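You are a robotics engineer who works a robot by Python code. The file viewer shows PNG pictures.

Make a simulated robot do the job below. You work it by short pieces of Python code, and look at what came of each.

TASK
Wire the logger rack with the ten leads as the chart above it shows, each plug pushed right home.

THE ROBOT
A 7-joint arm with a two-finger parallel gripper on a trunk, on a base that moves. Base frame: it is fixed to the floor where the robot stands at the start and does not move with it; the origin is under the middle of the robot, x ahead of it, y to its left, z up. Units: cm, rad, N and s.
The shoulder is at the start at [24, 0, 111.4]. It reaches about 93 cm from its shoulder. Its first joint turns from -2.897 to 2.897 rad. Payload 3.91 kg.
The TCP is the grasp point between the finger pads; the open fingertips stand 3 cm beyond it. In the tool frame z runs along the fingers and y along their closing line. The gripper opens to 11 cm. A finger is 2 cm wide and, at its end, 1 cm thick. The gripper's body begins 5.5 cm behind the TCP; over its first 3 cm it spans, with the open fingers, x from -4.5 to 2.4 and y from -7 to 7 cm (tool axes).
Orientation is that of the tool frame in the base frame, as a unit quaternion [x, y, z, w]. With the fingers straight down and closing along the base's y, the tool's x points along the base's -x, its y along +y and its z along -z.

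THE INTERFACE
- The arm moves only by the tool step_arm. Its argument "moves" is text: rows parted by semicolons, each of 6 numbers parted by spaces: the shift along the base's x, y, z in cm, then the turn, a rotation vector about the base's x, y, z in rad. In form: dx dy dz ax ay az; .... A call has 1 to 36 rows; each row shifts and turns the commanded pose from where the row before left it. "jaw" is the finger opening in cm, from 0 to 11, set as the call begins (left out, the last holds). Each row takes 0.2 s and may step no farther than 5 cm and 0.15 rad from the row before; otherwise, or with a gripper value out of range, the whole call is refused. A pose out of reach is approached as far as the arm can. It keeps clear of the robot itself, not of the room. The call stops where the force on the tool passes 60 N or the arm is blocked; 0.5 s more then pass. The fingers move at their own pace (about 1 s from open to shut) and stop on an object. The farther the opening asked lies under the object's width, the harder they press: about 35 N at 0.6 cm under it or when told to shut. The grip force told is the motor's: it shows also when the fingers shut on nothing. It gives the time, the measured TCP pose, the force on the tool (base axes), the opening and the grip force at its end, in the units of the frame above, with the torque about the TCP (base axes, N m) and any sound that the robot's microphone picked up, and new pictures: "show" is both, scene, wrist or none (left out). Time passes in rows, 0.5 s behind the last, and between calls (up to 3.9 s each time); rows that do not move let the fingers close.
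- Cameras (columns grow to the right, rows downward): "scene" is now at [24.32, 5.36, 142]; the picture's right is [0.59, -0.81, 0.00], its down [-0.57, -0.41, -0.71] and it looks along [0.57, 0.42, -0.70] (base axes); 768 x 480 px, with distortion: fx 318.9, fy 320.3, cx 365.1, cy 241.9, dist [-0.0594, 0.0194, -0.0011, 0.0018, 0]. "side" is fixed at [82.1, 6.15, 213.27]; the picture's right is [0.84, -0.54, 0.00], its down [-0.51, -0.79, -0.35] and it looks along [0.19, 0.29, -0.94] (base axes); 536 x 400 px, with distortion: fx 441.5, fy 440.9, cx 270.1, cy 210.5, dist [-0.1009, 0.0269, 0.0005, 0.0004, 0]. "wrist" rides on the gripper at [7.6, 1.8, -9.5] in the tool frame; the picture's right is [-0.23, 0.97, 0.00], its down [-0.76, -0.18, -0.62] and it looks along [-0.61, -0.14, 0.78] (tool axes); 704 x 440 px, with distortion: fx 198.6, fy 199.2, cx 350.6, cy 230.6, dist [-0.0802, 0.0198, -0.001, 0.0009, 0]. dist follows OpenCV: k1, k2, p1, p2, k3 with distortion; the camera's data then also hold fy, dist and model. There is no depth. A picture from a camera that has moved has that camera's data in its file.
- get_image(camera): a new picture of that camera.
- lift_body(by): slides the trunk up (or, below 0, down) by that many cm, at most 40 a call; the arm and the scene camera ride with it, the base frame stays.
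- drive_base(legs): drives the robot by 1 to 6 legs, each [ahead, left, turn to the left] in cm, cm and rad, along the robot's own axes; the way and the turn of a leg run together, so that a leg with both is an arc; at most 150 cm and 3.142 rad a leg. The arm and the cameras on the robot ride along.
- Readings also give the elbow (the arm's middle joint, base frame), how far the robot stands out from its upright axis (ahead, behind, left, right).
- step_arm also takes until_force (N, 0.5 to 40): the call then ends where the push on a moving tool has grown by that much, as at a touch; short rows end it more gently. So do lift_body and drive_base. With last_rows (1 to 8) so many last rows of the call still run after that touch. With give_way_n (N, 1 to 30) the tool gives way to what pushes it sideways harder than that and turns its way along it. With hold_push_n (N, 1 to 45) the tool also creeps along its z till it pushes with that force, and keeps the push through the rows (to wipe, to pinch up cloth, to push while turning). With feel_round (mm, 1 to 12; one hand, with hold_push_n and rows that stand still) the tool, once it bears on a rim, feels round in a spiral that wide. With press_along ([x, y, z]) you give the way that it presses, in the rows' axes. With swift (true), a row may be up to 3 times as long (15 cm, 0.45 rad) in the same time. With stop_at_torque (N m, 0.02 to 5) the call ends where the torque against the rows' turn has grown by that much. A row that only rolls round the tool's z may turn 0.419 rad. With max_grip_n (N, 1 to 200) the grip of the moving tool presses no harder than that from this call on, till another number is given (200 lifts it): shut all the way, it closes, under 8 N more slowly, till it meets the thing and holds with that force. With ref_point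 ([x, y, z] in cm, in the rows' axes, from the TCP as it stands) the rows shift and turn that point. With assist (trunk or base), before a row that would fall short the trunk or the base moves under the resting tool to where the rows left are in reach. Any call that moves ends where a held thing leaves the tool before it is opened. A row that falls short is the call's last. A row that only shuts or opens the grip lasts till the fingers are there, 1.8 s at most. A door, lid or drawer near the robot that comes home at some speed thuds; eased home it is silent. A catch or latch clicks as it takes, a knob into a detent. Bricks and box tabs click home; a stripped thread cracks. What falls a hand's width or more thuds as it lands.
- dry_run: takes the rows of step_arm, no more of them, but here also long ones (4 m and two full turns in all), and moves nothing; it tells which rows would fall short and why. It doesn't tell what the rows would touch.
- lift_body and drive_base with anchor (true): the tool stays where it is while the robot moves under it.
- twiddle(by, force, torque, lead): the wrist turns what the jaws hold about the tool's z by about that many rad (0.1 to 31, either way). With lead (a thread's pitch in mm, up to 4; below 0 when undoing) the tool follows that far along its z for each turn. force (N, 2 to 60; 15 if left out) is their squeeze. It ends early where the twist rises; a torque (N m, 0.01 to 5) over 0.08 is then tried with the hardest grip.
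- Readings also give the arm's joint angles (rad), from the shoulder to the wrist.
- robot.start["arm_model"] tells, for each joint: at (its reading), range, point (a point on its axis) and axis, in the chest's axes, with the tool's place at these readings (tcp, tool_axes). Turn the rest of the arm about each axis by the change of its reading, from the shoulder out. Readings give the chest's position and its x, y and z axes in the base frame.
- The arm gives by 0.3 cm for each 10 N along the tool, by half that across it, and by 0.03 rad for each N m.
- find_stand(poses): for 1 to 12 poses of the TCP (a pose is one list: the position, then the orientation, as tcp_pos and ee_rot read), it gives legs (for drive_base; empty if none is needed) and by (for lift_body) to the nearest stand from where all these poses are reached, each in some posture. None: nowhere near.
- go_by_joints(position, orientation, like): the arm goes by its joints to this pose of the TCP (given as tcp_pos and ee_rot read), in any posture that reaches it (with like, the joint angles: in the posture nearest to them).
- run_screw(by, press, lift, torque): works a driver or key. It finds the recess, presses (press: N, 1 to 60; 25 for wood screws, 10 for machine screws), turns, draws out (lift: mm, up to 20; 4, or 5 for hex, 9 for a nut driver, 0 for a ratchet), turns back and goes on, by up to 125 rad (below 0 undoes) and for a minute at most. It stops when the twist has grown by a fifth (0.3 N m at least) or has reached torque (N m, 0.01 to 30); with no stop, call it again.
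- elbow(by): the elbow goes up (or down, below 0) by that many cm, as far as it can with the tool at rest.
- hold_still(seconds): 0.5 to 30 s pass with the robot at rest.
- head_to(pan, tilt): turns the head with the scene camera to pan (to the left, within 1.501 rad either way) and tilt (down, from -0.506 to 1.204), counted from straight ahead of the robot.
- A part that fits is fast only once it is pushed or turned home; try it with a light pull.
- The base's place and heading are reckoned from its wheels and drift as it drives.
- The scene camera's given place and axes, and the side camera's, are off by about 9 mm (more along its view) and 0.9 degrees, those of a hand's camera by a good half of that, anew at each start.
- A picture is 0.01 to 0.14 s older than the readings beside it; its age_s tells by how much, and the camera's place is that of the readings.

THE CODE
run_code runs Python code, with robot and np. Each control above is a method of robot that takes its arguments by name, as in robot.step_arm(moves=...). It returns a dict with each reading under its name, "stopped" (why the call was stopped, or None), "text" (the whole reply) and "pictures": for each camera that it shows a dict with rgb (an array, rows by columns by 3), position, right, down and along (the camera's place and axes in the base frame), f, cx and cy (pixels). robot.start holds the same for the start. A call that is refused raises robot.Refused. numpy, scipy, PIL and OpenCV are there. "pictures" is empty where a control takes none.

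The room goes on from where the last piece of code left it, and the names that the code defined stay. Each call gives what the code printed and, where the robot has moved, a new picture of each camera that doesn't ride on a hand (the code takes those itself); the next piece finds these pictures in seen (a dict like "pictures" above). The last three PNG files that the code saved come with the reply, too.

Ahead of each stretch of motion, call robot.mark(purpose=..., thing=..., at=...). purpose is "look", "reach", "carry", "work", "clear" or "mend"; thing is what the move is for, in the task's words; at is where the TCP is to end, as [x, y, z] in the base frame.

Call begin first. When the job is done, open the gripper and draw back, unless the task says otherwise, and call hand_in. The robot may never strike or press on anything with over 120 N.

Request:
begin()

```text
The code runs in /workdir/runs/start0.
t: 0.0
tcp_pos: [61.58, -18.04, 106.93]
ee_rot: [0.0, 1.0, 0.0, 0.001]
contact_force: [0.2, 0.7, 0.7]
moment: [0.04, 0.0, 0.03]
width: 10.99
grasp_force: 0.0
joint angles: [1.447, 1.674, -1.199, 2.007, -1.312, 1.859, -2.525]
elbow: [31.51, -35.24, 116.37]
trunk travel left (down, up): [-62.9, 5.3]
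robot x, y, heading: [0.01, -0.14, 0.002]
stands out: [66.6, 34.0, 34.0, 41.7]
chest position: [14.03, 0.01, 111.37]
chest axes: [[1.0, 0.0, 0.0], [0.0, 1.0, 0.0], [0.0, 0.0, 1.0]]
head pan, tilt: [0.632, 0.778]
at 0 s; pictures: scene, side
```

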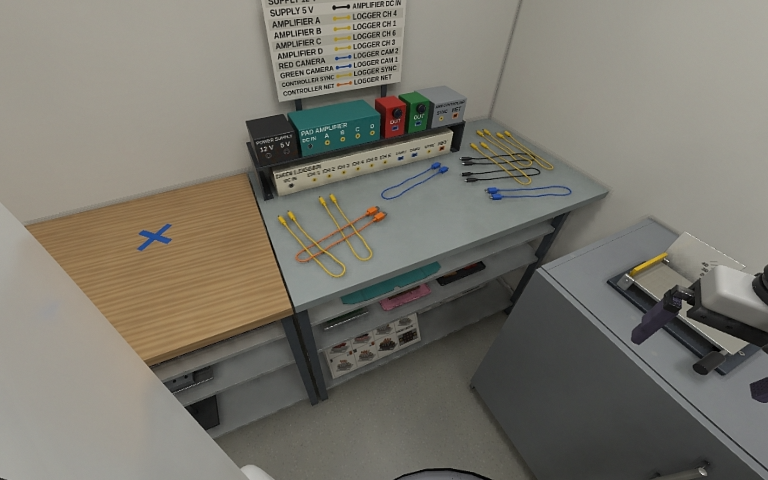

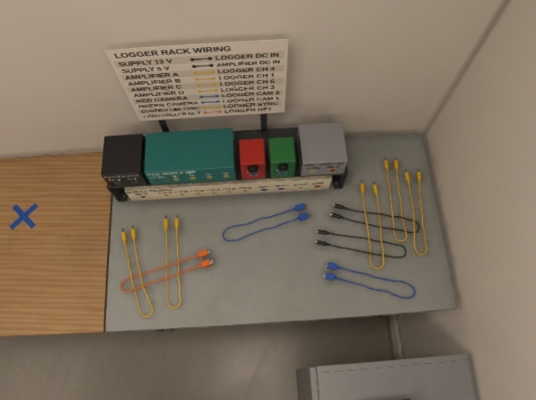

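```python
import cv2, json, os
from PIL import Image
print(robot.start.keys())
for k,v in robot.start.items():
    if k not in ('pictures',): print(k, v)
P=robot.start['pictures']
for k,p in P.items():
    print(k,{a:b for a,b in p.items() if a!='rgb'})
def crop(p,x0,y0,x1,y1,s,name):
    im=p['rgb'][y0:y1,x0:x1]
    im=cv2.resize(im,None,fx=s,fy=s,interpolation=cv2.INTER_CUBIC)
    Image.fromarray(im).save(name)
crop(P['scene'],230,0,630,300,3.5,'a.png')
crop(P['side'],90,30,470,340,3.5,'b.png')
print(os.getcwd())
```

```text
dict_keys(['stopped', 'text', 't', 'tcp_pos', 'ee_rot', 'contact_force', 'moment', 'width', 'grasp_force', 'joint angles', 'elbow', 'trunk travel left (down, up)', 'robot x, y, heading', 'stands out', 'chest position', 'chest axes', 'head pan, tilt', 'pictures', 'arm_model'])
stopped None
text t: 0.0
tcp_pos: [61.58, -18.04, 106.93]
ee_rot: [0.0, 1.0, 0.0, 0.001]
contact_force: [0.2, 0.7, 0.7]
moment: [0.04, 0.0, 0.03]
width: 10.99
grasp_force: 0.0
joint angles: [1.447, 1.674, -1.199, 2.007, -1.312, 1.859, -2.525]
elbow: [31.51, -35.24, 116.37]
trunk travel left (down, up): [-62.9, 5.3]
robot x, y, heading: [0.01, -0.14, 0.002]
stands out: [66.6, 34.0, 34.0, 41.7]
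chest position: [14.03, 0.01, 111.37]
chest axes: [[1.0, 0.0, 0.0], [0.0, 1.0, 0.0], [0.0, 0.0, 1.0]]
head pan, tilt: [0.632, 0.778]
t 0.0
tcp_pos [61.58, -18.04, 106.93]
ee_rot [0.0, 1.0, 0.0, 0.001]
contact_force [0.2, 0.7, 0.7]
moment [0.04, 0.0, 0.03]
width 10.99
grasp_force 0.0
joint angles [1.447, 1.674, -1.199, 2.007, -1.312, 1.859, -2.525]
elbow [31.51, -35.24, 116.37]
trunk travel left (down, up) [-62.9, 5.3]
robot x, y, heading [0.01, -0.14, 0.002]
stands out [66.6, 34.0, 34.0, 41.7]
chest position [14.03, 0.01, 111.37]
chest axes [[1.0, 0.0, 0.0], [0.0, 1.0, 0.0], [0.0, 0.0, 1.0]]
head pan, tilt [0.632, 0.778]
arm_model {'at': [1.44758, 1.67395, -1.19991, 2.00661, -1.31196, 1.85808, -2.52567], 'range': [[-2.86234, 2.86234], [-1.15192, 2.16421], [-2.56563, 2.56563], [0.03491, 2.56563], [-2.86234, 2.86234], [-2.00713, 2.00713], [-3.00197, 3.00197]], 'point': [[10.0, 0.0, 10.0], [10.0, 0.0, 0.0], [11.32, -10.66, 1.11], [17.65, -35.0, 4.98], [28.42, -31.55, 9.11], [47.59, -17.99, 16.05], [47.59, -17.99, 9.05]], 'axis': [[0.0, 0.0, -1.0], [-0.9924, -0.1228, 0.0], [0.1222, -0.9872, 0.1029], [-0.3715, 0.0507, 0.927], [0.7827, 0.5541, 0.2834], [-0.5777, 0.8162, 0.0], [0.0, 0.0, -1.0]], 'slides': [False, False, False, False, False, False, False], 'tcp': [47.59, -17.99, -4.45], 'tool_axes': [[-1.0, 0.0, 0.0], [0.0, 1.0, 0.0], [0.0, 0.0, -1.0]]}
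scene {'position': array([ 24.32,   5.36, 142.  ]), 'right': array([ 0.59  , -0.8074,  0.    ]), 'down': array([-0.5669, -0.4143, -0.7121]), 'along': array([ 0.5749,  0.4201, -0.7021]), 'f': 318.9, 'cx': 365.1, 'cy': 241.9, 'fy': 320.3, 'dist': array([-0.0594,  0.0194, -0.0011,  0.0018,  0.    ]), 'model': 'radial', 'age_s': 0.024}
wrist {'position': array([ 54.12, -16.13, 116.45]), 'right': array([ 2.264e-01,  9.740e-01, -6.000e-04]), 'down': array([ 0.762 , -0.1768,  0.623 ]), 'along': array([ 0.6067, -0.1415, -0.7823]), 'f': 198.6, 'cx': 350.6, 'cy': 230.6, 'fy': 199.2, 'dist': array([-0.0802,  0.0198, -0.001 ,  0.0009,  0.    ]), 'model': 'radial', 'age_s': 0.032}
side {'position': array([ 82.1 ,   6.15, 213.27]), 'right': array([ 0.8399, -0.5427,  0.    ]), 'down': array([-0.5086, -0.787 , -0.3493]), 'along': array([ 0.1896,  0.2933, -0.937 ]), 'f': 441.5, 'cx': 270.1, 'cy': 210.5, 'fy': 440.9, 'dist': array([-0.1009,  0.0269,  0.0005,  0.0004,  0.    ]), 'model': 'radial', 'age_s': 0.091}
/workdir/runs/start0
at 0 s; pictures: a.png, b.png
```

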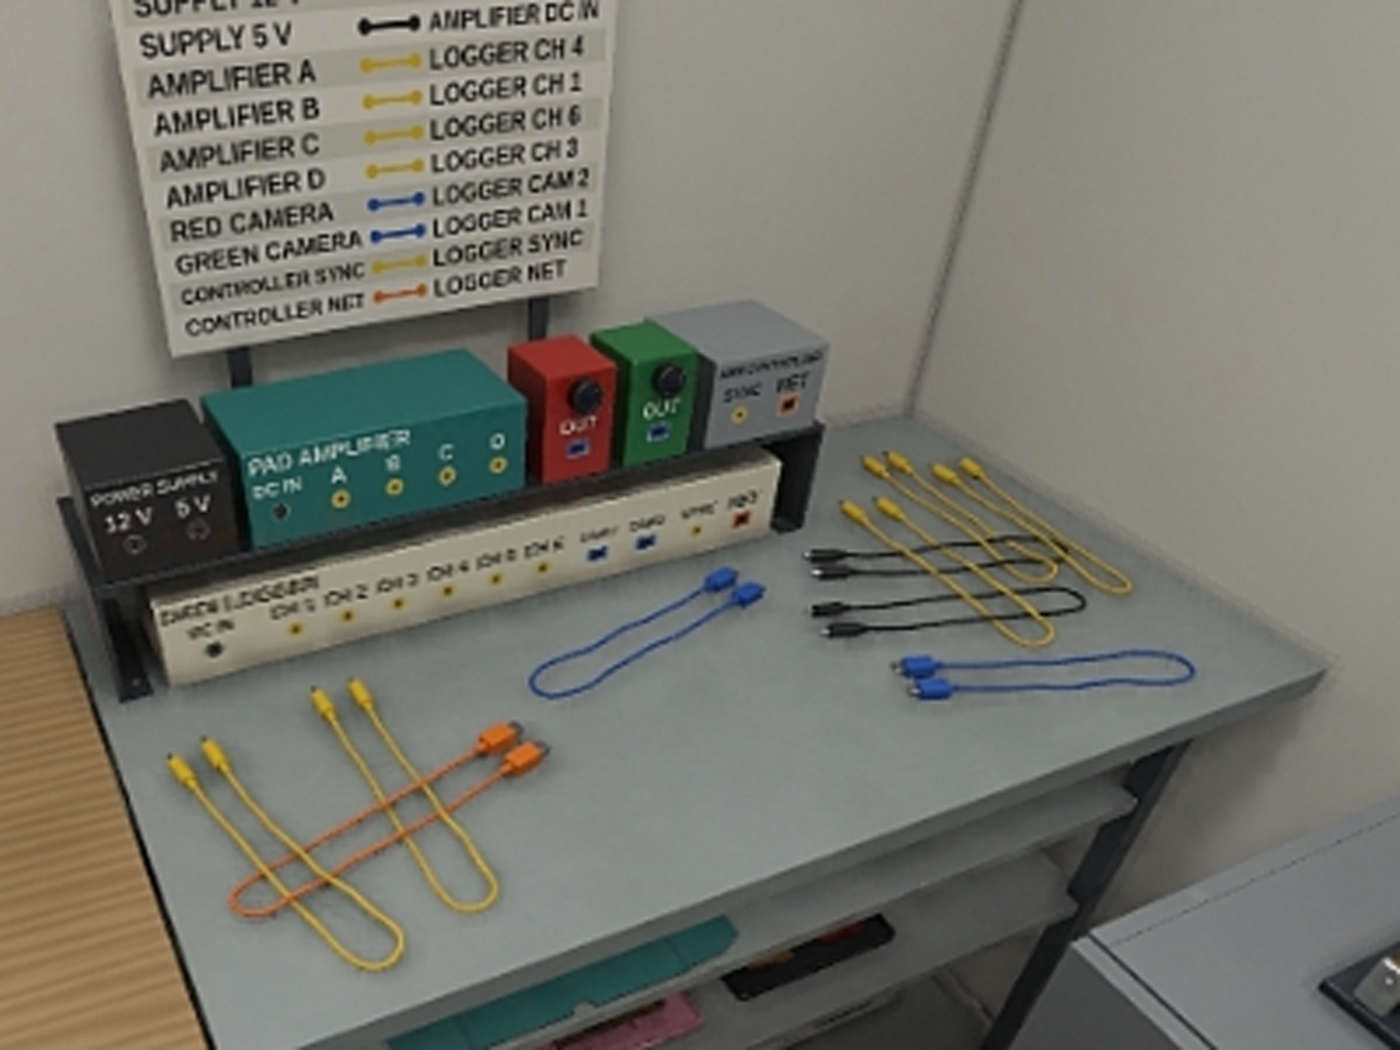

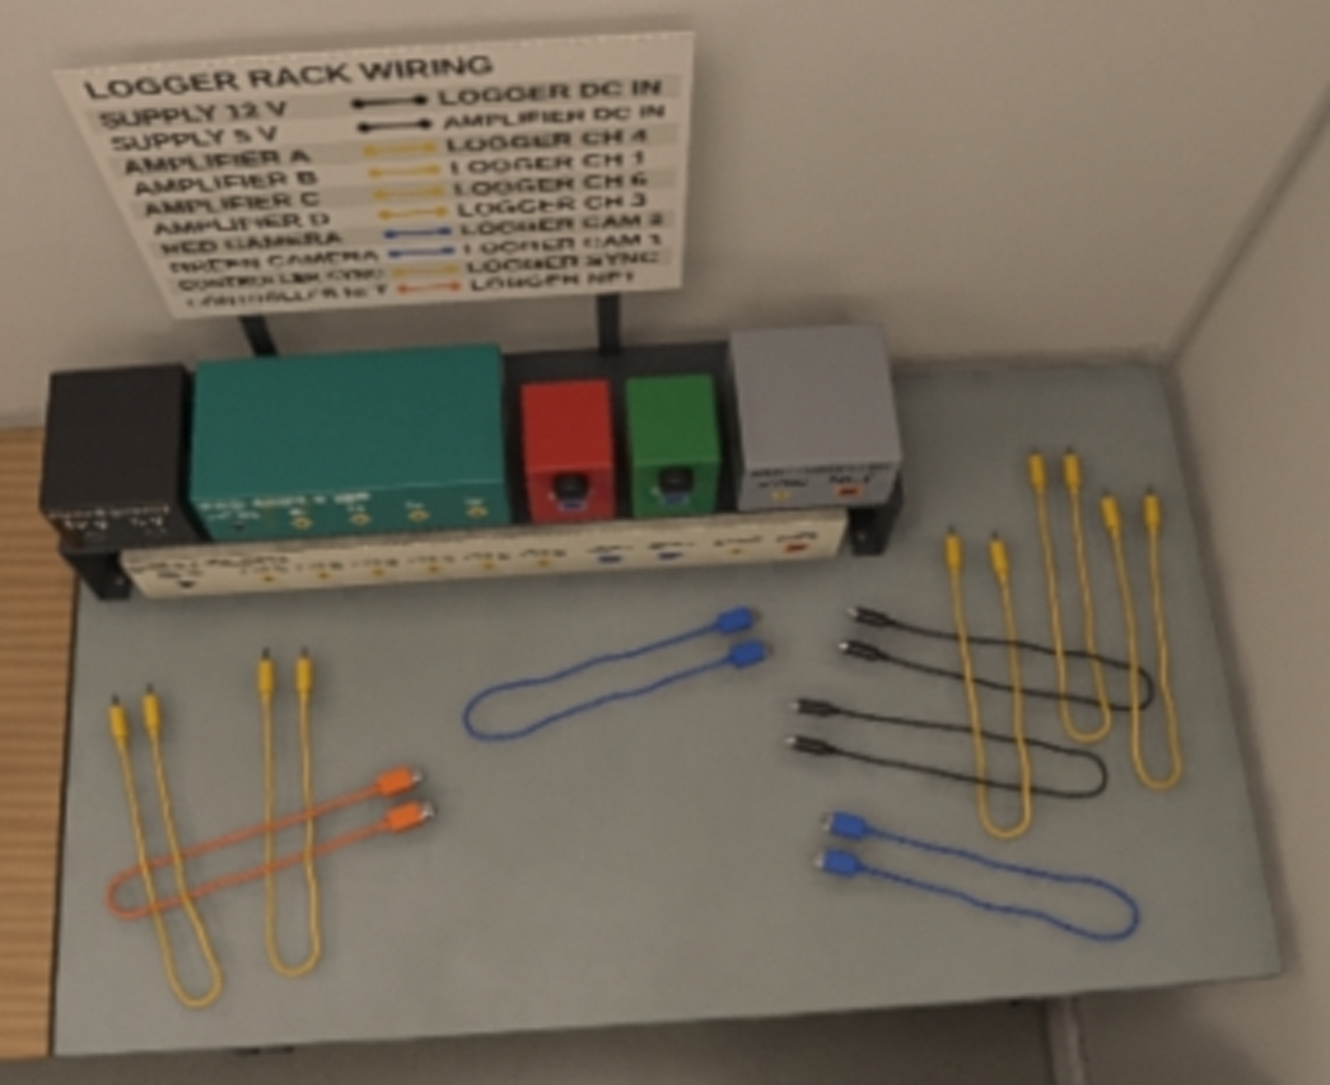

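```python
from scipy.spatial.transform import Rotation as Rot
def K_of(p): return np.array([[p['f'],0,p['cx']],[0,p.get('fy',p['f']),p['cy']],[0,0,1.]])
def Rc(p): return np.array([p['right'],p['down'],p['along']],float)
def ray(p,uv):
    n=cv2.undistortPointsIter(np.array([[uv]],float),K_of(p),np.array(p['dist'],float),None,None,(3,100,1e-9))[0,0]
    d=Rc(p).T@np.array([n[0],n[1],1.]); return np.array(p['position'],float), d/np.linalg.norm(d)
def proj(p,X):
    X=np.atleast_2d(np.array(X,float))
    c=(X-np.array(p['position']))@Rc(p).T
    uv,_=cv2.projectPoints(c,np.zeros(3),np.zeros(3),K_of(p),np.array(p['dist'],float))
    return uv[:,0]
def tri(*obs):
    A=np.zeros((3,3));b=np.zeros(3);R=[]
    for p,uv in obs:
        o,d=ray(p,uv);M=np.eye(3)-np.outer(d,d);A+=M;b+=M@o;R.append((o,d,M))
    X=np.linalg.solve(A,b)
    return X,[round(float(np.linalg.norm(M@(X-o))),2) for o,d,M in R]
def onz(p,uv,z):
    o,d=ray(p,uv); return o+d*(z-o[2])/d[2]
np.set_printoptions(precision=2,suppress=True,linewidth=160)
sa=lambda u,v:(230+(u+.5)/3.5-.5,(v+.5)/3.5-.5)
sb=lambda u,v:(90+(u+.5)/3.5-.5,30+(v+.5)/3.5-.5)
pts={'benchFR':((1325,668),(1280,972)),'benchBR':((912,412),(1165,365)),
'12V':((134,545),(75,540)),'ampDC':((281,512),(238,526)),'A':((341,498),(302,523)),'B':((394,487),(360,519)),'C':((448,475),(418,514)),'D':((498,465),(477,511)),
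'sync':((739,414),(781,495)),'net':((789,404),(849,491)),
'LDC':((215,649),(187,583)),'CH1':((295,629),(268,578)),'CH6':((543,567),(544,563)),'CAM1':((598,554),(610,558)),'LNET':((742,519),(797,547)),
'y1':((181,772),(119,722)),'y2':((214,755),(151,712)),'y3':((323,704),(267,678)),'y4':((361,695),(305,675)),
'o1':((498,739),(397,780)),'o2':((522,760),(407,817)),'b1':((720,580),(736,620)),'b2':((746,595),(748,654)),
'b3':((918,666),(848,825)),'b4':((933,688),(840,862)),'y5':((853,512),(953,552)),'y10':((974,468),(1152,510))}
for k,(a,b) in pts.items():
    print(k,*tri((P['scene'],sa(*a)),(P['side'],sb(*b))))
Image.fromarray(P['wrist']['rgb']).save('w.png')
```

```text
benchFR [137.92  -8.89  83.14] [0.17, 0.17]
benchBR [166.92  41.76  83.83] [0.16, 0.16]
12V [71.57 73.53 98.16] [0.48, 0.48]
ampDC [83.29 68.17 97.3 ] [0.07, 0.07]
A [87.87 65.51 97.4 ] [0.14, 0.14]
B [92.11 63.23 97.32] [0.14, 0.14]
C [96.41 60.83 97.43] [0.03, 0.03]
D [100.65  58.49  97.35] [0.07, 0.07]
sync [122.5   45.98  97.6 ] [0.08, 0.08]
net [127.47  43.17  97.64] [0.04, 0.04]
LDC [76.87 71.86 85.85] [0.11, 0.11]
CH1 [83.3  68.26 85.86] [0.09, 0.09]
CH6 [104.85  55.92  86.11] [0.1, 0.1]
CAM1 [110.1   53.05  86.08] [0.02, 0.02]
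LNET [124.78  44.82  86.14] [0.0, 0.0]
y1 [65.46 64.61 83.28] [0.14, 0.14]
y2 [68.36 63.76 83.52] [0.12, 0.12]
y3 [78.65 60.94 83.6 ] [0.16, 0.16]
y4 [81.69 59.34 83.44] [0.1, 0.1]
o1 [83.85 46.41 83.37] [0.0, 0.0]
o2 [82.89 43.21 83.29] [0.11, 0.11]
b1 [116.89  42.79  83.56] [0.08, 0.08]
b2 [115.97  39.51  83.53] [0.06, 0.06]
b3 [114.37  21.79  83.66] [0.07, 0.07]
b4 [111.92  19.53  83.68] [0.07, 0.07]
y5 [137.23  37.34  84.03] [0.04, 0.04]
y10 [155.54  30.35  84.16] [0.22, 0.22]
at 0 s; pictures: w.png
```

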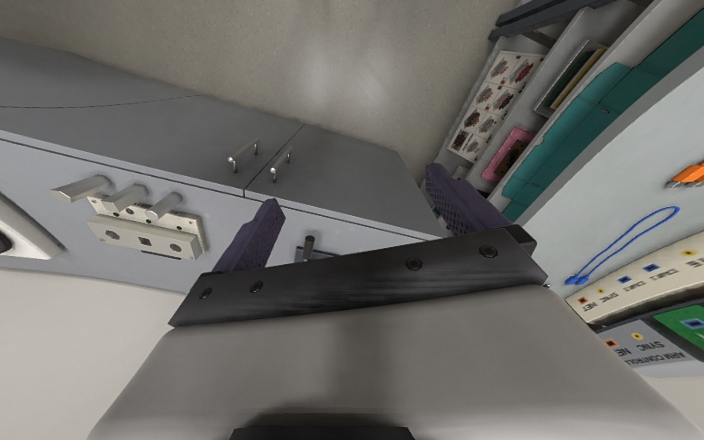

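```python
th=np.arctan2(44.82-71.86,124.78-76.87); print(th, th+np.pi/2)
U=np.array([np.cos(th),np.sin(th),0]);V=np.array([-np.sin(th),np.cos(th),0]);Z=np.array([0,0,1.])
B=np.array([U,V,Z])
for k,(a,b) in pts.items():
    print(k,B@tri((P['scene'],sa(*a)),(P['side'],sb(*b)))[0])
print('cab', [ (B@x[0],x[1]) for x in [tri((P['scene'],(537,269)),(P['side'],(310,368))),tri((P['scene'],(649,216)),(P['side'],(470,354)))]])
for uv in [(471,385),(530,478),(315,403),(325,398),(505,315)]:
    print(uv,B@onz(P['scene'],uv,0))
for uv in [(537,269),(700,415),(767,470)]:
    print(uv,B@onz(P['scene'],uv,88))
for uv in [(0,205),(120,335),(240,465)]:
    o,d=ray(P['scene'],uv);print(B@o,B@d)
crop(P['scene'],0,0,768,480,2,'a.png')
crop(P['side'],0,0,536,400,2.5,'b.png')
```

```text
-0.5138252166118887 1.056971110183008
benchFR [124.48  60.04  83.14]
benchBR [124.83 118.41  83.83]
12V [26.19 99.21 98.16]
ampDC [ 39.02 100.31  97.3 ]
A [ 44.33 100.24  97.4 ]
B [ 49.14 100.34  97.32]
C [ 54.06 100.37  97.43]
D [ 58.91 100.41  97.35]
sync [ 84.08 100.26  97.6 ]
net [ 89.79 100.25  97.64]
LDC [ 31.63 100.37  85.85]
CH1 [ 38.99 100.39  85.86]
CH6 [ 63.83 100.24  86.11]
CAM1 [ 69.81 100.32  86.08]
LNET [ 86.64 100.36  86.14]
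y1 [25.25 88.44 83.28]
y2 [28.2  89.13 83.52]
y3 [38.54 91.72 83.6 ]
y4 [41.98 91.83 83.44]
o1 [50.21 81.63 83.37]
o2 [50.95 78.37 83.29]
b1 [80.77 94.72 83.56]
b2 [81.58 91.41 83.53]
b3 [88.9  75.19 83.66]
b4 [87.87 72.02 83.68]
y5 [101.16  99.97  84.03]
y10 [120.54 102.88  84.16]
cab [(array([79.99, 46.19, 80.77]), [0.11, 0.11]), (array([126.81,  46.68,  81.74]), [0.08, 0.08])]
(471, 385) [83.5  46.84  0.  ]
(530, 478) [82.2   9.48  0.  ]
(315, 403) [18.49 68.17  0.  ]
(325, 398) [23.08 68.39  0.  ]
(505, 315) [121.94  68.56   0.  ]
(537, 269) [72.78 42.62 88.  ]
(700, 415) [73.57  8.52 88.  ]
(767, 470) [74.06  0.76 88.  ]
[ 18.55  16.62 142.  ] [-0.49  0.78 -0.39]
[ 18.55  16.62 142.  ] [-0.4  0.6 -0.7]
[ 18.55  16.62 142.  ] [-0.22  0.27 -0.94]
at 0 s; pictures: a.png, b.png
```

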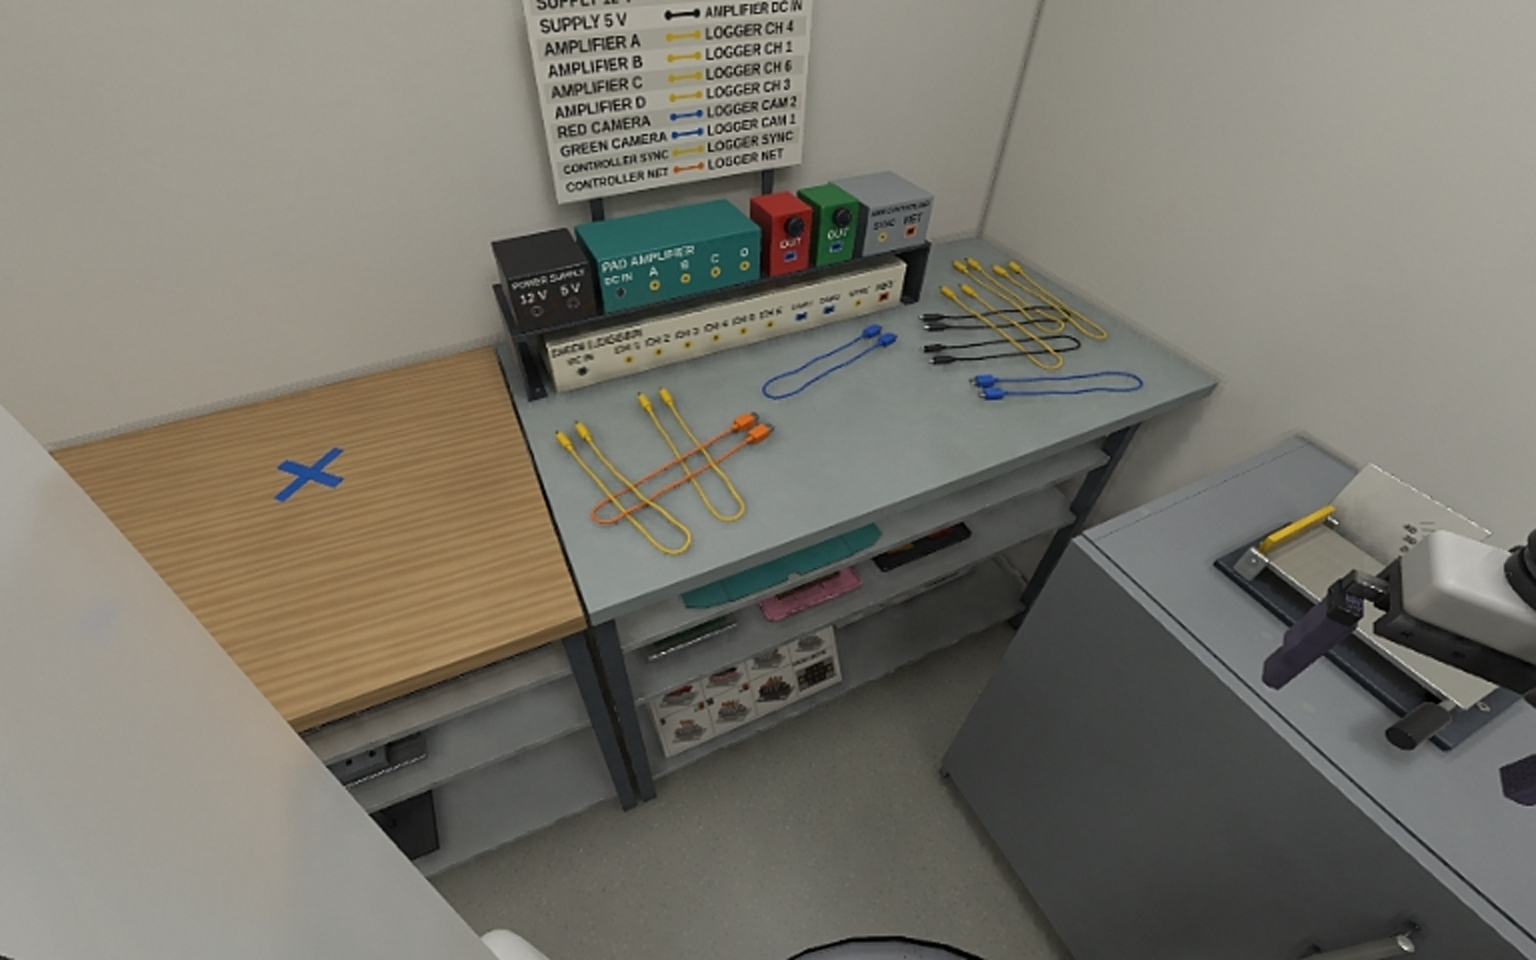

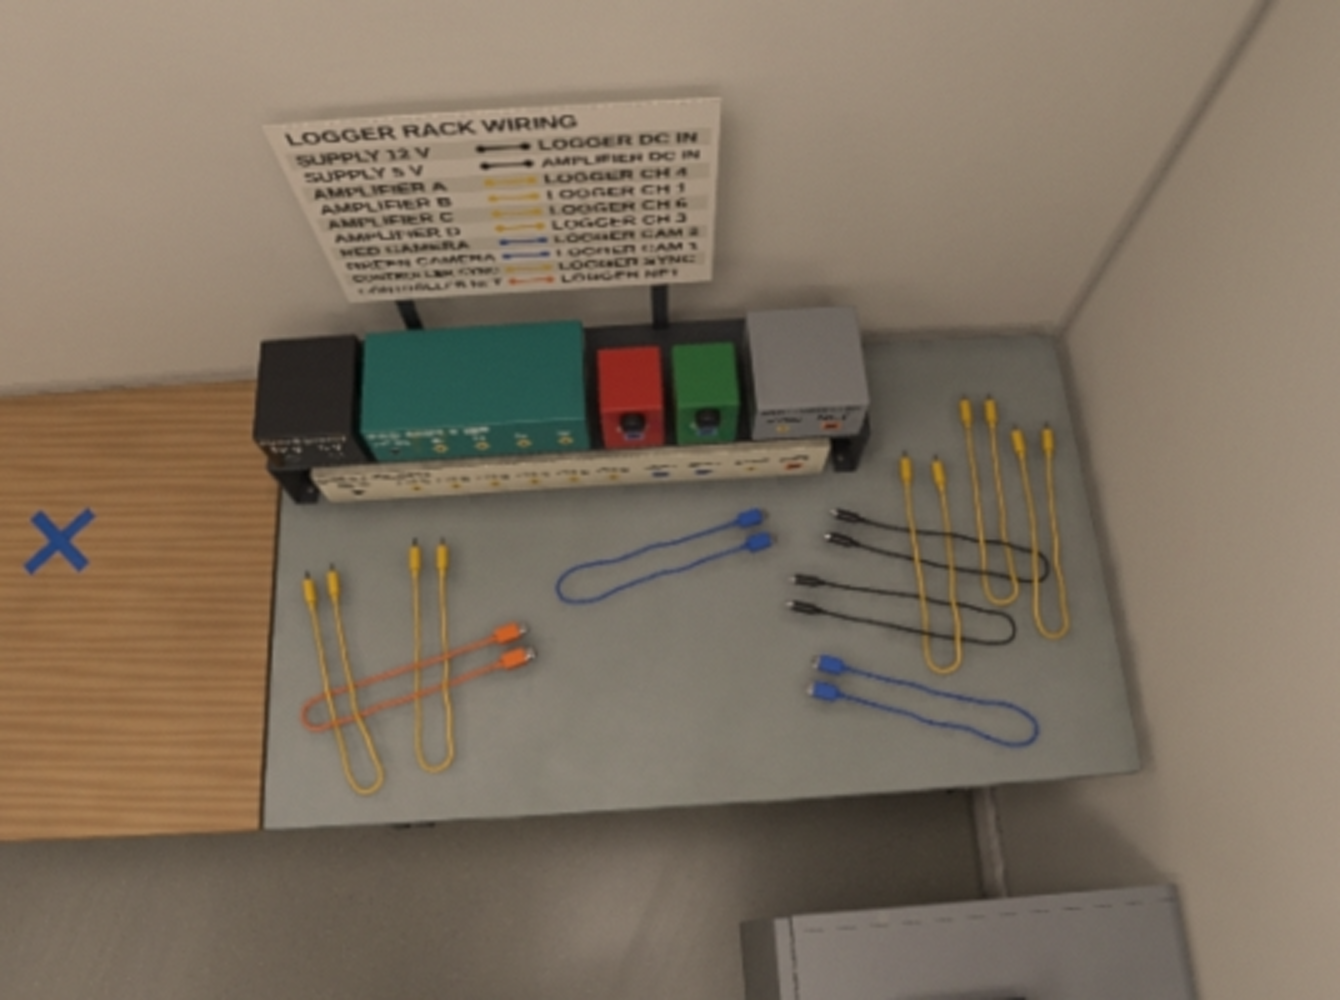

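```python
robot.mark(purpose="look",thing="floor in front of the logger rack",at=[61.58,-18.04,106.93])
r=robot.head_to(pan=1.0,tilt=1.15)
print(r['text'])
```

```text
t: 1.2
tcp_pos: [61.58, -18.04, 106.93]
ee_rot: [0.0, 1.0, 0.0, 0.001]
contact_force: [-0.3, 0.3, 0.0]
moment: [0.02, -0.03, 0.02]
width: 10.99
grasp_force: 0.1
joint angles: [1.447, 1.674, -1.199, 2.007, -1.312, 1.859, -2.525]
elbow: [31.51, -35.24, 116.37]
trunk travel left (down, up): [-62.9, 5.3]
robot x, y, heading: [0.01, -0.14, 0.002]
stands out: [66.6, 34.0, 34.0, 41.7]
chest position: [14.03, 0.01, 111.37]
chest axes: [[1.0, 0.0, 0.0], [0.0, 1.0, 0.0], [0.0, 0.0, 1.0]]
head pan, tilt: [1.002, 1.15]
at 1 s; pictures: scene, side
```

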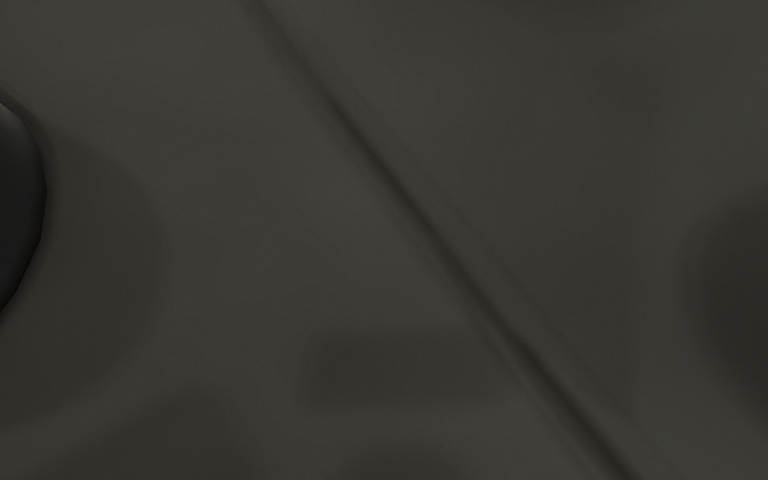

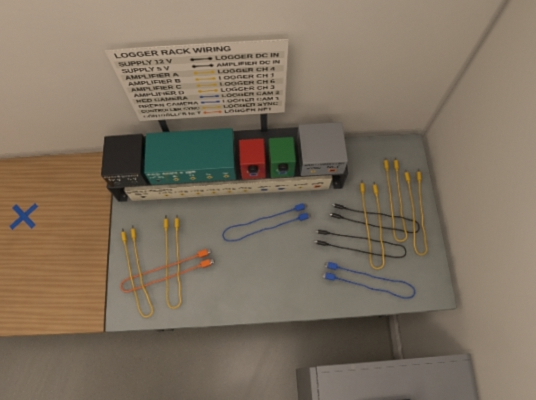

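```python
p=seen['scene'];print({a:b for a,b in p.items() if a!='rgb'})
AM=robot.start['arm_model']
q0=np.array(AM['at']);QR=np.array(AM['range']);PT=np.array(AM['point']);AX=np.array(AM['axis']);AX/=np.linalg.norm(AX,axis=1)[:,None]
T0=np.array(AM['tcp']);R0=np.array(AM['tool_axes']).T
def fk(q,full=False):
    R=np.eye(3);t=np.zeros(3);ps=[];ax=[]
    for i in range(7):
        ps.append(R@PT[i]+t);ax.append(R@AX[i])
        Ri=Rot.from_rotvec(AX[i]*(q[i]-q0[i])).as_matrix()
        t=t+R@(PT[i]-Ri@PT[i]);R=R@Ri
    if full: return R@T0+t,R@R0,np.array(ps),np.array(ax)
    return R@T0+t,R@R0
print(fk(np.zeros(7),True))
for q4 in [0.035,0.2,0.4,0.6,1]:
    q=np.zeros(7);q[3]=q4;ps=fk(q,True)[2];print(q4,np.linalg.norm(ps[5]-ps[1]))
def toolR(yaw,tilt,roll=0):
    # bench frame; plug axis heading: yaw (0 = +v, positive to the left); fingers lean forward by tilt
    f=np.array([0,1.,0]);up=np.array([0,0,1.])
    z=f*np.sin(tilt)-up*np.cos(tilt);x=-f*np.cos(tilt)-up*np.sin(tilt);y=np.cross(z,x)
    return Rot.from_rotvec([0,0,yaw]).as_matrix()@Rot.from_rotvec([0,roll,0]).as_matrix()@np.array([x,y,z]).T
def pose(G,yaw,tilt):
    R=toolR(yaw,tilt);t=np.array(G)-2.3*R[:,2]
    return list(map(float,B.T@t))+list(map(float,Rot.from_matrix(B.T@R).as_quat()))
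T=np.radians(30)
for name,ps in {'all':[pose((26.5,98,97.4),0,T),pose((25,88,83.3),0,T),pose((117,103,83.5),0,T),pose((111,107,83.5),0,T),pose((89,98,97.4),0,T),pose((88,72,83.5),1.4,T),pose((50,80,83.5),-1.3,T)],
 'far':[pose((117,103,83.5),0,T),pose((111,107,83.5),0,T)],
 'near':[pose((26.5,98,97.4),0,T),pose((25,88,83.3),0,T),pose((101,100,83.5),0,T),pose((89,98,97.4),0,T),pose((88,72,83.5),1.4,T),pose((50,80,83.5),-1.3,T)]}.items():
    r=robot.find_stand(poses=ps);print(name,r['text'])
for k,uv in {'y1':(119,722),'y2':(151,712),'y3':(267,678),'y4':(305,675),'y5':(953,552),'y6':(998,557),'y7':(1037,471),'y8':(1072,469),'y9':(1110,514),'y10':(1152,510),'k1':(870,617),'k2':(862,652),'k3':(815,708),'k4':(810,745)}.items():
    print(k,B@onz(P['side'],sb(*uv),83.7))
```

```text
{'position': array([ 20.49,   5.46, 139.07]), 'right': array([ 0.84, -0.54,  0.  ]), 'down': array([-0.49, -0.77, -0.41]), 'along': array([ 0.22,  0.34, -0.91]), 'f': 318.9, 'cx': 365.1, 'cy': 241.9, 'fy': 320.3, 'dist': array([-0.06,  0.02, -0.  ,  0.  ,  0.  ]), 'model': 'radial', 'age_s': 0.039}
(array([ 10. ,   0. , -92.5]), array([[-1.,  0.,  0.],
       [ 0.,  1.,  0.],
       [-0.,  0., -1.]]), array([[ 10.  ,   0.  ,  10.  ],
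       [ 10.  ,   0.  ,   0.  ],
       [ 10.  ,   0.  , -10.8 ],
       [ 13.53,  -0.  , -36.  ],
       [ 10.  ,  -0.  , -47.51],
       [ 10.  ,   0.  , -72.  ],
       [ 10.  ,   0.  , -79.  ]]), array([[ 0.,  0., -1.],
       [-0., -1.,  0.],
       [-0.,  0., -1.],
       [-0., -1.,  0.],
       [-0., -0., -1.],
       [-0., -1., -0.],
       [ 0.,  0., -1.]]))
0.035 72.10757079995302
0.2 72.33991895060534
0.4 71.96193068119256
0.6 70.86492259179641
1 66.56476541302612
all legs: None
by: None
far legs: None
by: None
near legs: [[45.0, 7.5, 0.0]]
by: 0.0
y1 [25.52 88.23 83.7 ]
y2 [28.37 89.   83.7 ]
y3 [38.71 91.59 83.7 ]
y4 [42.12 91.67 83.7 ]
y5 [101.26 100.08  83.7 ]
y6 [105.35  99.35  83.7 ]
y7 [110.34 107.87  83.7 ]
y8 [113.71 107.91  83.7 ]
y9 [116.54 103.08  83.7 ]
y10 [120.6  103.27  83.7 ]
k1 [92.89 94.17 83.7 ]
k2 [91.79 90.88 83.7 ]
k3 [87.07 85.91 83.7 ]
k4 [86.29 82.56 83.7 ]
at 1 s; pictures: scene, side
```

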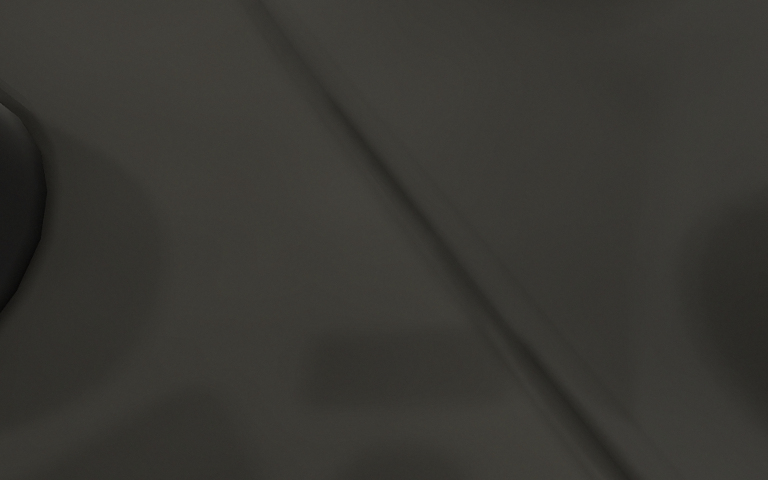

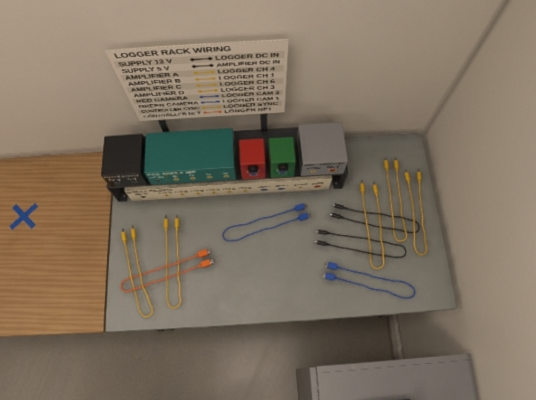

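```python
from scipy.optimize import least_squares
def ik(t,R,qi,w=0.02):
    def f(q):
        a,b=fk(q)
        return np.r_[(a-t),20*Rot.from_matrix(b@R.T).as_rotvec(),w*(q-qi)]
    s=least_squares(f,np.clip(qi,QR[:,0]+1e-3,QR[:,1]-1e-3),bounds=(QR[:,0],QR[:,1]))
    return s.x,np.linalg.norm(s.fun[:6])
def tochest(G,yaw,tilt,bu,bv,h,cz=111.37):
    R=B.T@toolR(yaw,tilt);t=B.T@np.array(G,float)-3*R[:,2]
    Rz=Rot.from_rotvec([0,0,h]).as_matrix();c=B.T@np.array([bu,bv,cz])+Rz@[14.03,0,0]
    return Rz.T@(t-c),Rz.T@R
tests={'12V':((26.5,98.5,97.4),0),'y1':((25.3,88,83.5),0.1),'y3':((38.6,91.6,83.5),0),'CH4':((54,94,86),0),'CH6':((64,94,86),0),'D':((59,93,97.4),0),'net':((89,98,97.4),0),'y7':((110.3,107.9,83.5),0),'y9':((116.5,103,83.5),0),'b4':((88,72,83.5),1.35),'o2':((51,78.4,83.5),-1.35),'b1':((81,94,83.5),-1.3),'k1':((92,91,83.5),1.3),'mid':((60,85,83.5),0),'mid2':((75,80,83.5),-1.57)}
for st in [(44,30,0.25),(44,30,0.5),(44,20,0.7)]:
    print(st)
    for k,(G,y) in tests.items():
        t,R=tochest(G,y,T,*st);q,e=ik(t,R,q0);print('  ',k,q,round(e,2),'elbow',fk(q,True)[2][3])
crop(P['wrist'],190,140,550,300,4,'a.png');crop(P['scene'],610,250,768,420,6,'b.png')
```

```text
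(44, 30, 0.25)
   12V [-0.68  1.65 -1.49  1.67 -2.    1.63 -1.62] 0.0 elbow [35.59 25.35  3.32]
   y1 [-0.68  1.31 -1.59  1.94 -2.34  1.7  -1.48] 0.0 elbow [34.8  24.65 -9.25]
   y3 [-0.31  1.27 -1.62  2.13 -2.38  1.7  -1.58] 0.0 elbow [ 41.57  13.84 -10.96]
   CH4 [ 0.15  1.29 -1.59  2.27 -2.3   1.58 -1.88] 0.0 elbow [ 44.72  -1.53 -10.02]
   CH6 [ 0.44  1.28 -1.6   2.29 -2.25  1.47 -2.12] 0.0 elbow [ 42.73 -11.33 -10.42]
   D [ 0.28  1.57 -1.37  2.32 -1.93  1.53 -1.92] 0.0 elbow [45.57 -6.53  0.8 ]
   net [ 0.71  1.51 -1.36  1.86 -1.74  1.3  -2.81] 0.0 elbow [ 39.47 -20.91  -1.58]
   y7 [ 0.45  1.64 -1.94  1.14 -1.57  0.68 -3.  ] 5.68 elbow [ 43.86 -12.65   1.24]
   y9 [ 0.54  1.68 -2.01  1.17 -1.57  0.59 -3.  ] 7.32 elbow [ 42.43 -15.83   2.43]
   b4 [ 0.83  2.16 -2.57  2.   -2.86 -0.71 -2.7 ] 7.64 elbow [ 32.71 -21.92  17.67]
   o2 [-0.31  1.48 -1.76  2.26 -1.76  2.01 -0.02] 0.0 elbow [43.01 14.32 -3.74]
   b1 [ 0.39  1.31 -1.6   1.97 -2.3   1.88 -1.16] 0.0 elbow [43.53 -9.8  -9.36]
   k1 [ 0.46  2.11 -2.57  1.6  -2.86 -0.8  -2.35] 6.01 elbow [ 39.92 -12.72  15.85]
   mid [ 0.5   1.16 -1.75  2.55 -2.44  1.61 -1.98] 0.0 elbow [ 40.42 -12.8  -14.8 ]
   mid2 [ 0.44  1.43 -1.75  2.35 -2.04  2.01 -0.51] 0.0 elbow [ 43.59 -12.16  -5.65]
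(44, 30, 0.5)
   12V [-0.3   1.64 -1.46  1.9  -1.99  1.68 -1.55] 0.0 elbow [43.27 13.88  3.01]
   y1 [-0.31  1.26 -1.62  2.15 -2.38  1.79 -1.44] 0.0 elbow [ 41.49  13.93 -11.07]
   y3 [ 0.1   1.22 -1.66  2.32 -2.42  1.76 -1.59] 0.0 elbow [ 43.91   0.26 -12.58]
   CH4 [ 0.59  1.26 -1.62  2.41 -2.31  1.58 -1.95] 0.0 elbow [ 40.38 -16.21 -11.06]
   CH6 [ 0.89  1.26 -1.62  2.39 -2.23  1.44 -2.23] 0.0 elbow [ 34.31 -24.41 -11.03]
   D [ 0.72  1.53 -1.34  2.43 -1.9   1.54 -2.01] 0.0 elbow [ 39.41 -21.05  -0.73]
   net [ 1.08  1.47 -1.33  1.86 -1.71  1.32 -2.93] 0.0 elbow [ 29.97 -30.02  -2.87]
   y7 [ 0.77  1.67 -1.99  1.17 -1.57  0.62 -3.  ] 6.88 elbow [ 37.97 -22.83   2.16]
   y9 [ 0.85  1.71 -2.08  1.18 -1.57  0.52 -3.  ] 8.67 elbow [ 36.04 -24.89   3.3 ]
   b4 [ 1.2   2.16 -2.57  1.95 -2.86 -0.75 -2.79] 8.78 elbow [ 23.15 -28.69  17.67]
   o2 [ 0.07  1.49 -1.8   2.43 -1.78  2.01  0.03] 0.0 elbow [45.98  0.77 -3.61]
   b1 [ 0.81  1.3  -1.61  2.06 -2.33  1.85 -1.25] 0.0 elbow [ 36.48 -22.59  -9.84]
   k1 [ 0.82  2.1  -2.57  1.58 -2.86 -0.83 -2.43] 6.95 elbow [ 33.68 -22.44  15.62]
   mid [ 1.06  0.44 -1.6   2.57 -2.68  2.01 -2.74] 2.37 elbow [ 20.55 -11.73 -32.55]
   mid2 [ 0.91  1.4  -1.77  2.44 -2.14  2.01 -0.65] 0.0 elbow [ 34.39 -25.83  -6.79]
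(44, 20, 0.7)
   12V [-0.01  1.63 -1.46  1.75 -2.01  1.58 -1.76] 0.0 elbow [45.87  3.93  2.51]
   y1 [ 0.04  1.29 -1.61  2.06 -2.36  1.65 -1.64] 0.0 elbow [ 44.65   2.1  -10.16]
   y3 [ 0.39  1.27 -1.62  2.15 -2.37  1.59 -1.79] 0.0 elbow [ 43.    -9.92 -10.98]
   CH4 [ 0.78  1.31 -1.57  2.16 -2.24  1.43 -2.13] 0.0 elbow [ 37.19 -21.91  -9.44]
   CH6 [ 0.99  1.31 -1.56  2.11 -2.15  1.33 -2.38] 0.0 elbow [ 31.91 -27.22  -9.35]
   D [ 0.88  1.52 -1.36  2.17 -1.91  1.46 -2.22] 0.0 elbow [ 35.59 -25.54  -1.2 ]
   net [ 1.1   1.66 -1.5   1.54 -1.57  1.12 -3.  ] 0.92 elbow [ 29.35 -30.38   3.32]
   y7 [ 0.77  1.61 -2.03  0.85 -1.57  0.55 -3.  ] 10.03 elbow [ 38.07 -22.81  -0.26]
   y9 [ 0.85  1.63 -2.1   0.87 -1.57  0.48 -3.  ] 11.57 elbow [ 36.03 -25.11   0.35]
   b4 [ 1.24  2.16 -2.57  1.78 -2.86 -0.81 -2.65] 7.86 elbow [ 22.11 -29.15  17.67]
   o2 [ 0.43  1.46 -1.75  2.28 -1.92  2.01 -0.31] 0.0 elbow [ 43.96 -11.61  -4.46]
   b1 [ 0.87  1.37 -1.59  1.74 -2.29  1.71 -1.37] 0.0 elbow [ 35.47 -24.59  -7.4 ]
   k1 [ 0.88  1.92 -2.57  1.18 -2.86 -1.02 -2.34] 8.11 elbow [ 33.67 -25.68   9.41]
   mid [ 1.14  1.22 -1.69  2.4  -2.3   1.41 -2.25] 0.0 elbow [ 27.16 -29.2  -12.7 ]
   mid2 [ 1.04  1.31 -1.65  2.17 -2.24  2.01 -0.9 ] 0.0 elbow [ 30.53 -28.15  -9.71]
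at 1 s; pictures: a.png, b.png
```

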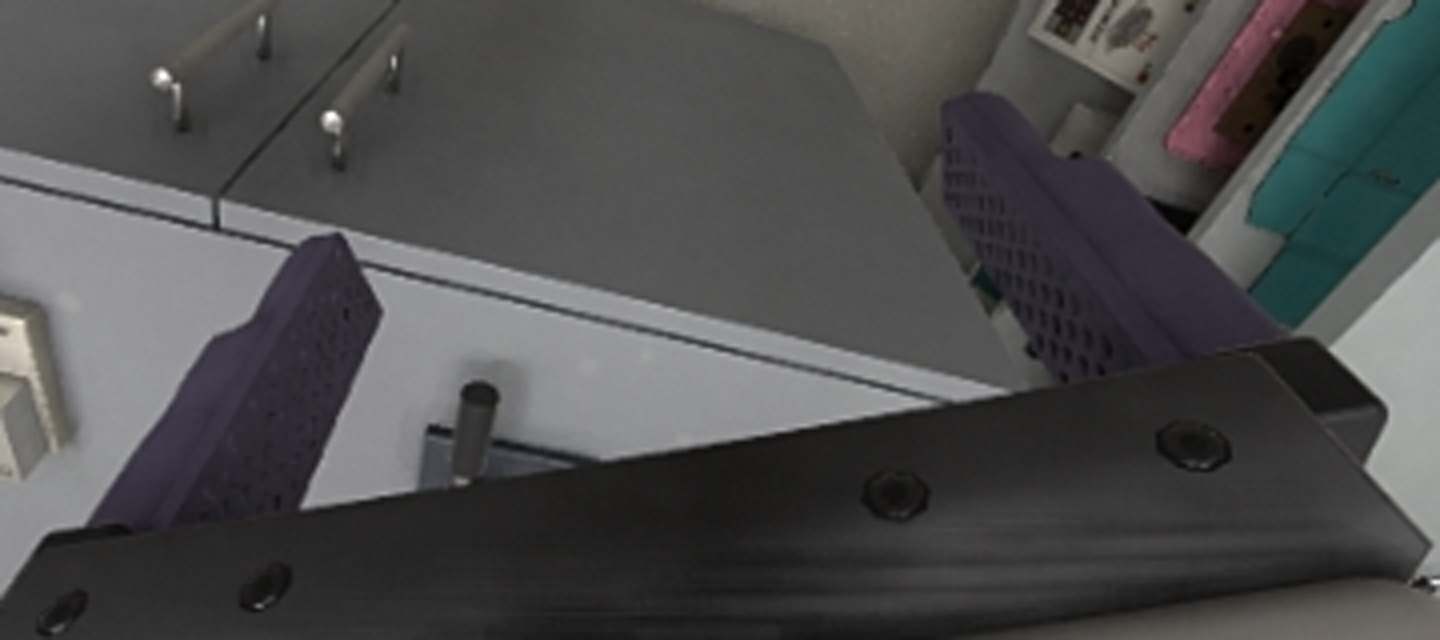

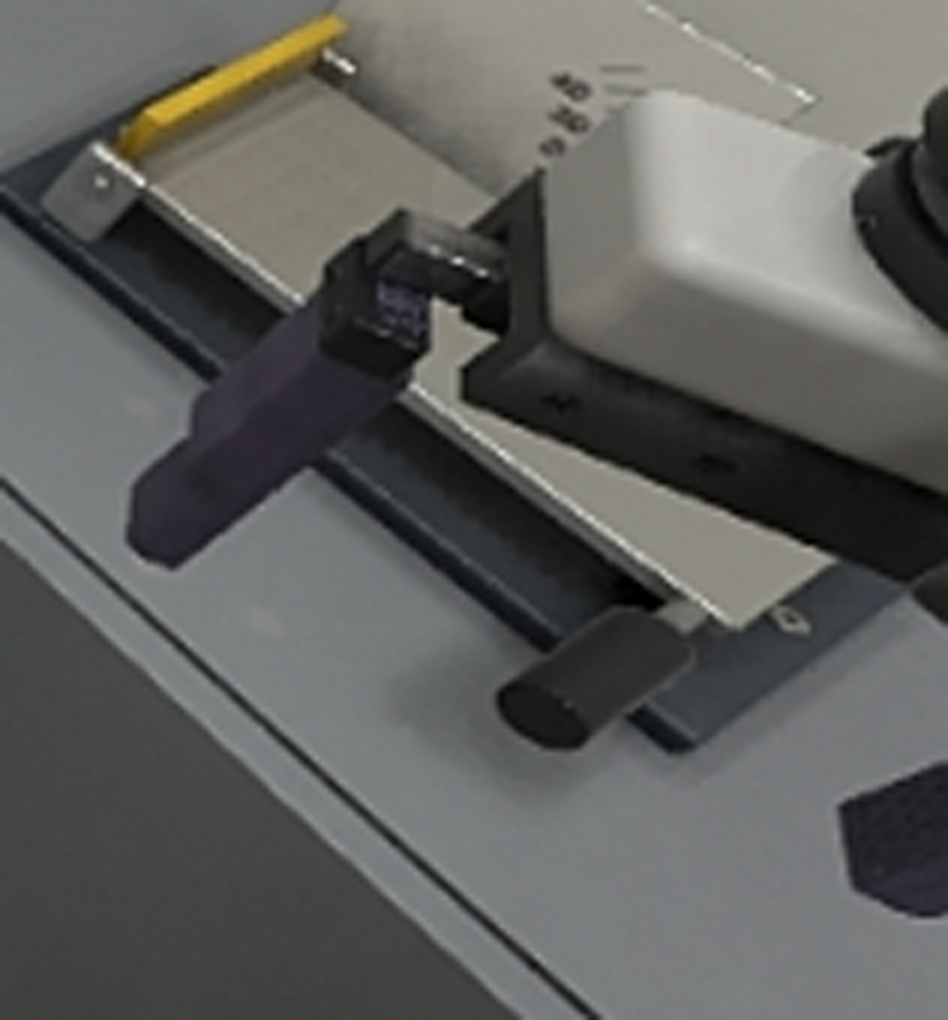

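```python
qf=q0.copy();qf[4]+=np.pi;qf[5]*=-1;qf[6]+=np.pi
for st in [(43,29,0.42)]:
    for k,(G,y) in tests.items():
        t,R=tochest(G,y,np.radians(33),*st);q,e=ik(t,R,qf);print('  ',k,q,round(e,2),'elbow',fk(q,True)[2][3])
crop(P['wrist'],200,0,704,260,3,'a.png');crop(P['scene'],280,250,768,480,3,'b.png')
```

```text
12V [-0.39  1.63 -1.47  1.86  1.08 -1.67  1.57] 0.0 elbow [41.79 17.06  2.58]
   y1 [-0.4   1.26 -1.63  2.11  0.7  -1.77  1.67] 0.0 elbow [ 40.17  16.58 -11.11]
   y3 [-0.    1.22 -1.66  2.27  0.66 -1.73  1.53] 0.0 elbow [ 43.68   3.56 -12.71]
   CH4 [ 0.48  1.25 -1.63  2.37  0.76 -1.56  1.19] 0.0 elbow [ 41.81 -12.71 -11.61]
   CH6 [ 0.78  1.24 -1.62  2.36  0.84 -1.41  0.92] 0.0 elbow [ 36.76 -21.29 -11.8 ]
   D [ 0.6   1.51 -1.36  2.41  1.16 -1.52  1.14] 0.0 elbow [ 41.61 -17.53  -1.35]
   net [ 0.97  1.46 -1.34  1.85  1.4  -1.26  0.23] 0.0 elbow [ 33.08 -27.67  -3.2 ]
   y7 [ 0.48  1.38 -1.32  0.56  1.61 -1.07 -0.68] 0.0 elbow [ 43.06 -13.42  -5.91]
   y9 [ 0.4   1.41 -1.05  0.2   1.5  -1.14 -0.99] 0.47 elbow [ 44.14 -11.21  -4.11]
   b4 [ 1.42  1.11 -1.43  1.86  1.75 -1.81 -1.48] 0.0 elbow [ 18.31 -31.56 -15.6 ]
   o2 [-0.    1.49 -1.78  2.35  1.33 -2.01  3.  ] 2.14 elbow [45.8   3.47 -3.81]
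   b1 [ 0.66  1.3  -1.62  2.01  0.77 -1.87  1.91] 0.0 elbow [ 39.6  -18.39  -9.68]
   k1 [ 0.87  1.22 -1.32  1.29  1.74 -1.69 -1.51] 0.0 elbow [ 34.74 -23.77 -11.45]
   mid [ 0.77  1.5  -1.86  2.57  0.78 -1.28  1.28] 1.52 elbow [ 38.09 -22.51  -3.55]
   mid2 [ 0.73  1.44 -1.79  2.39  1.02 -2.01  2.55] 0.0 elbow [ 38.85 -21.16  -5.3 ]
at 1 s; pictures: a.png, b.png
```

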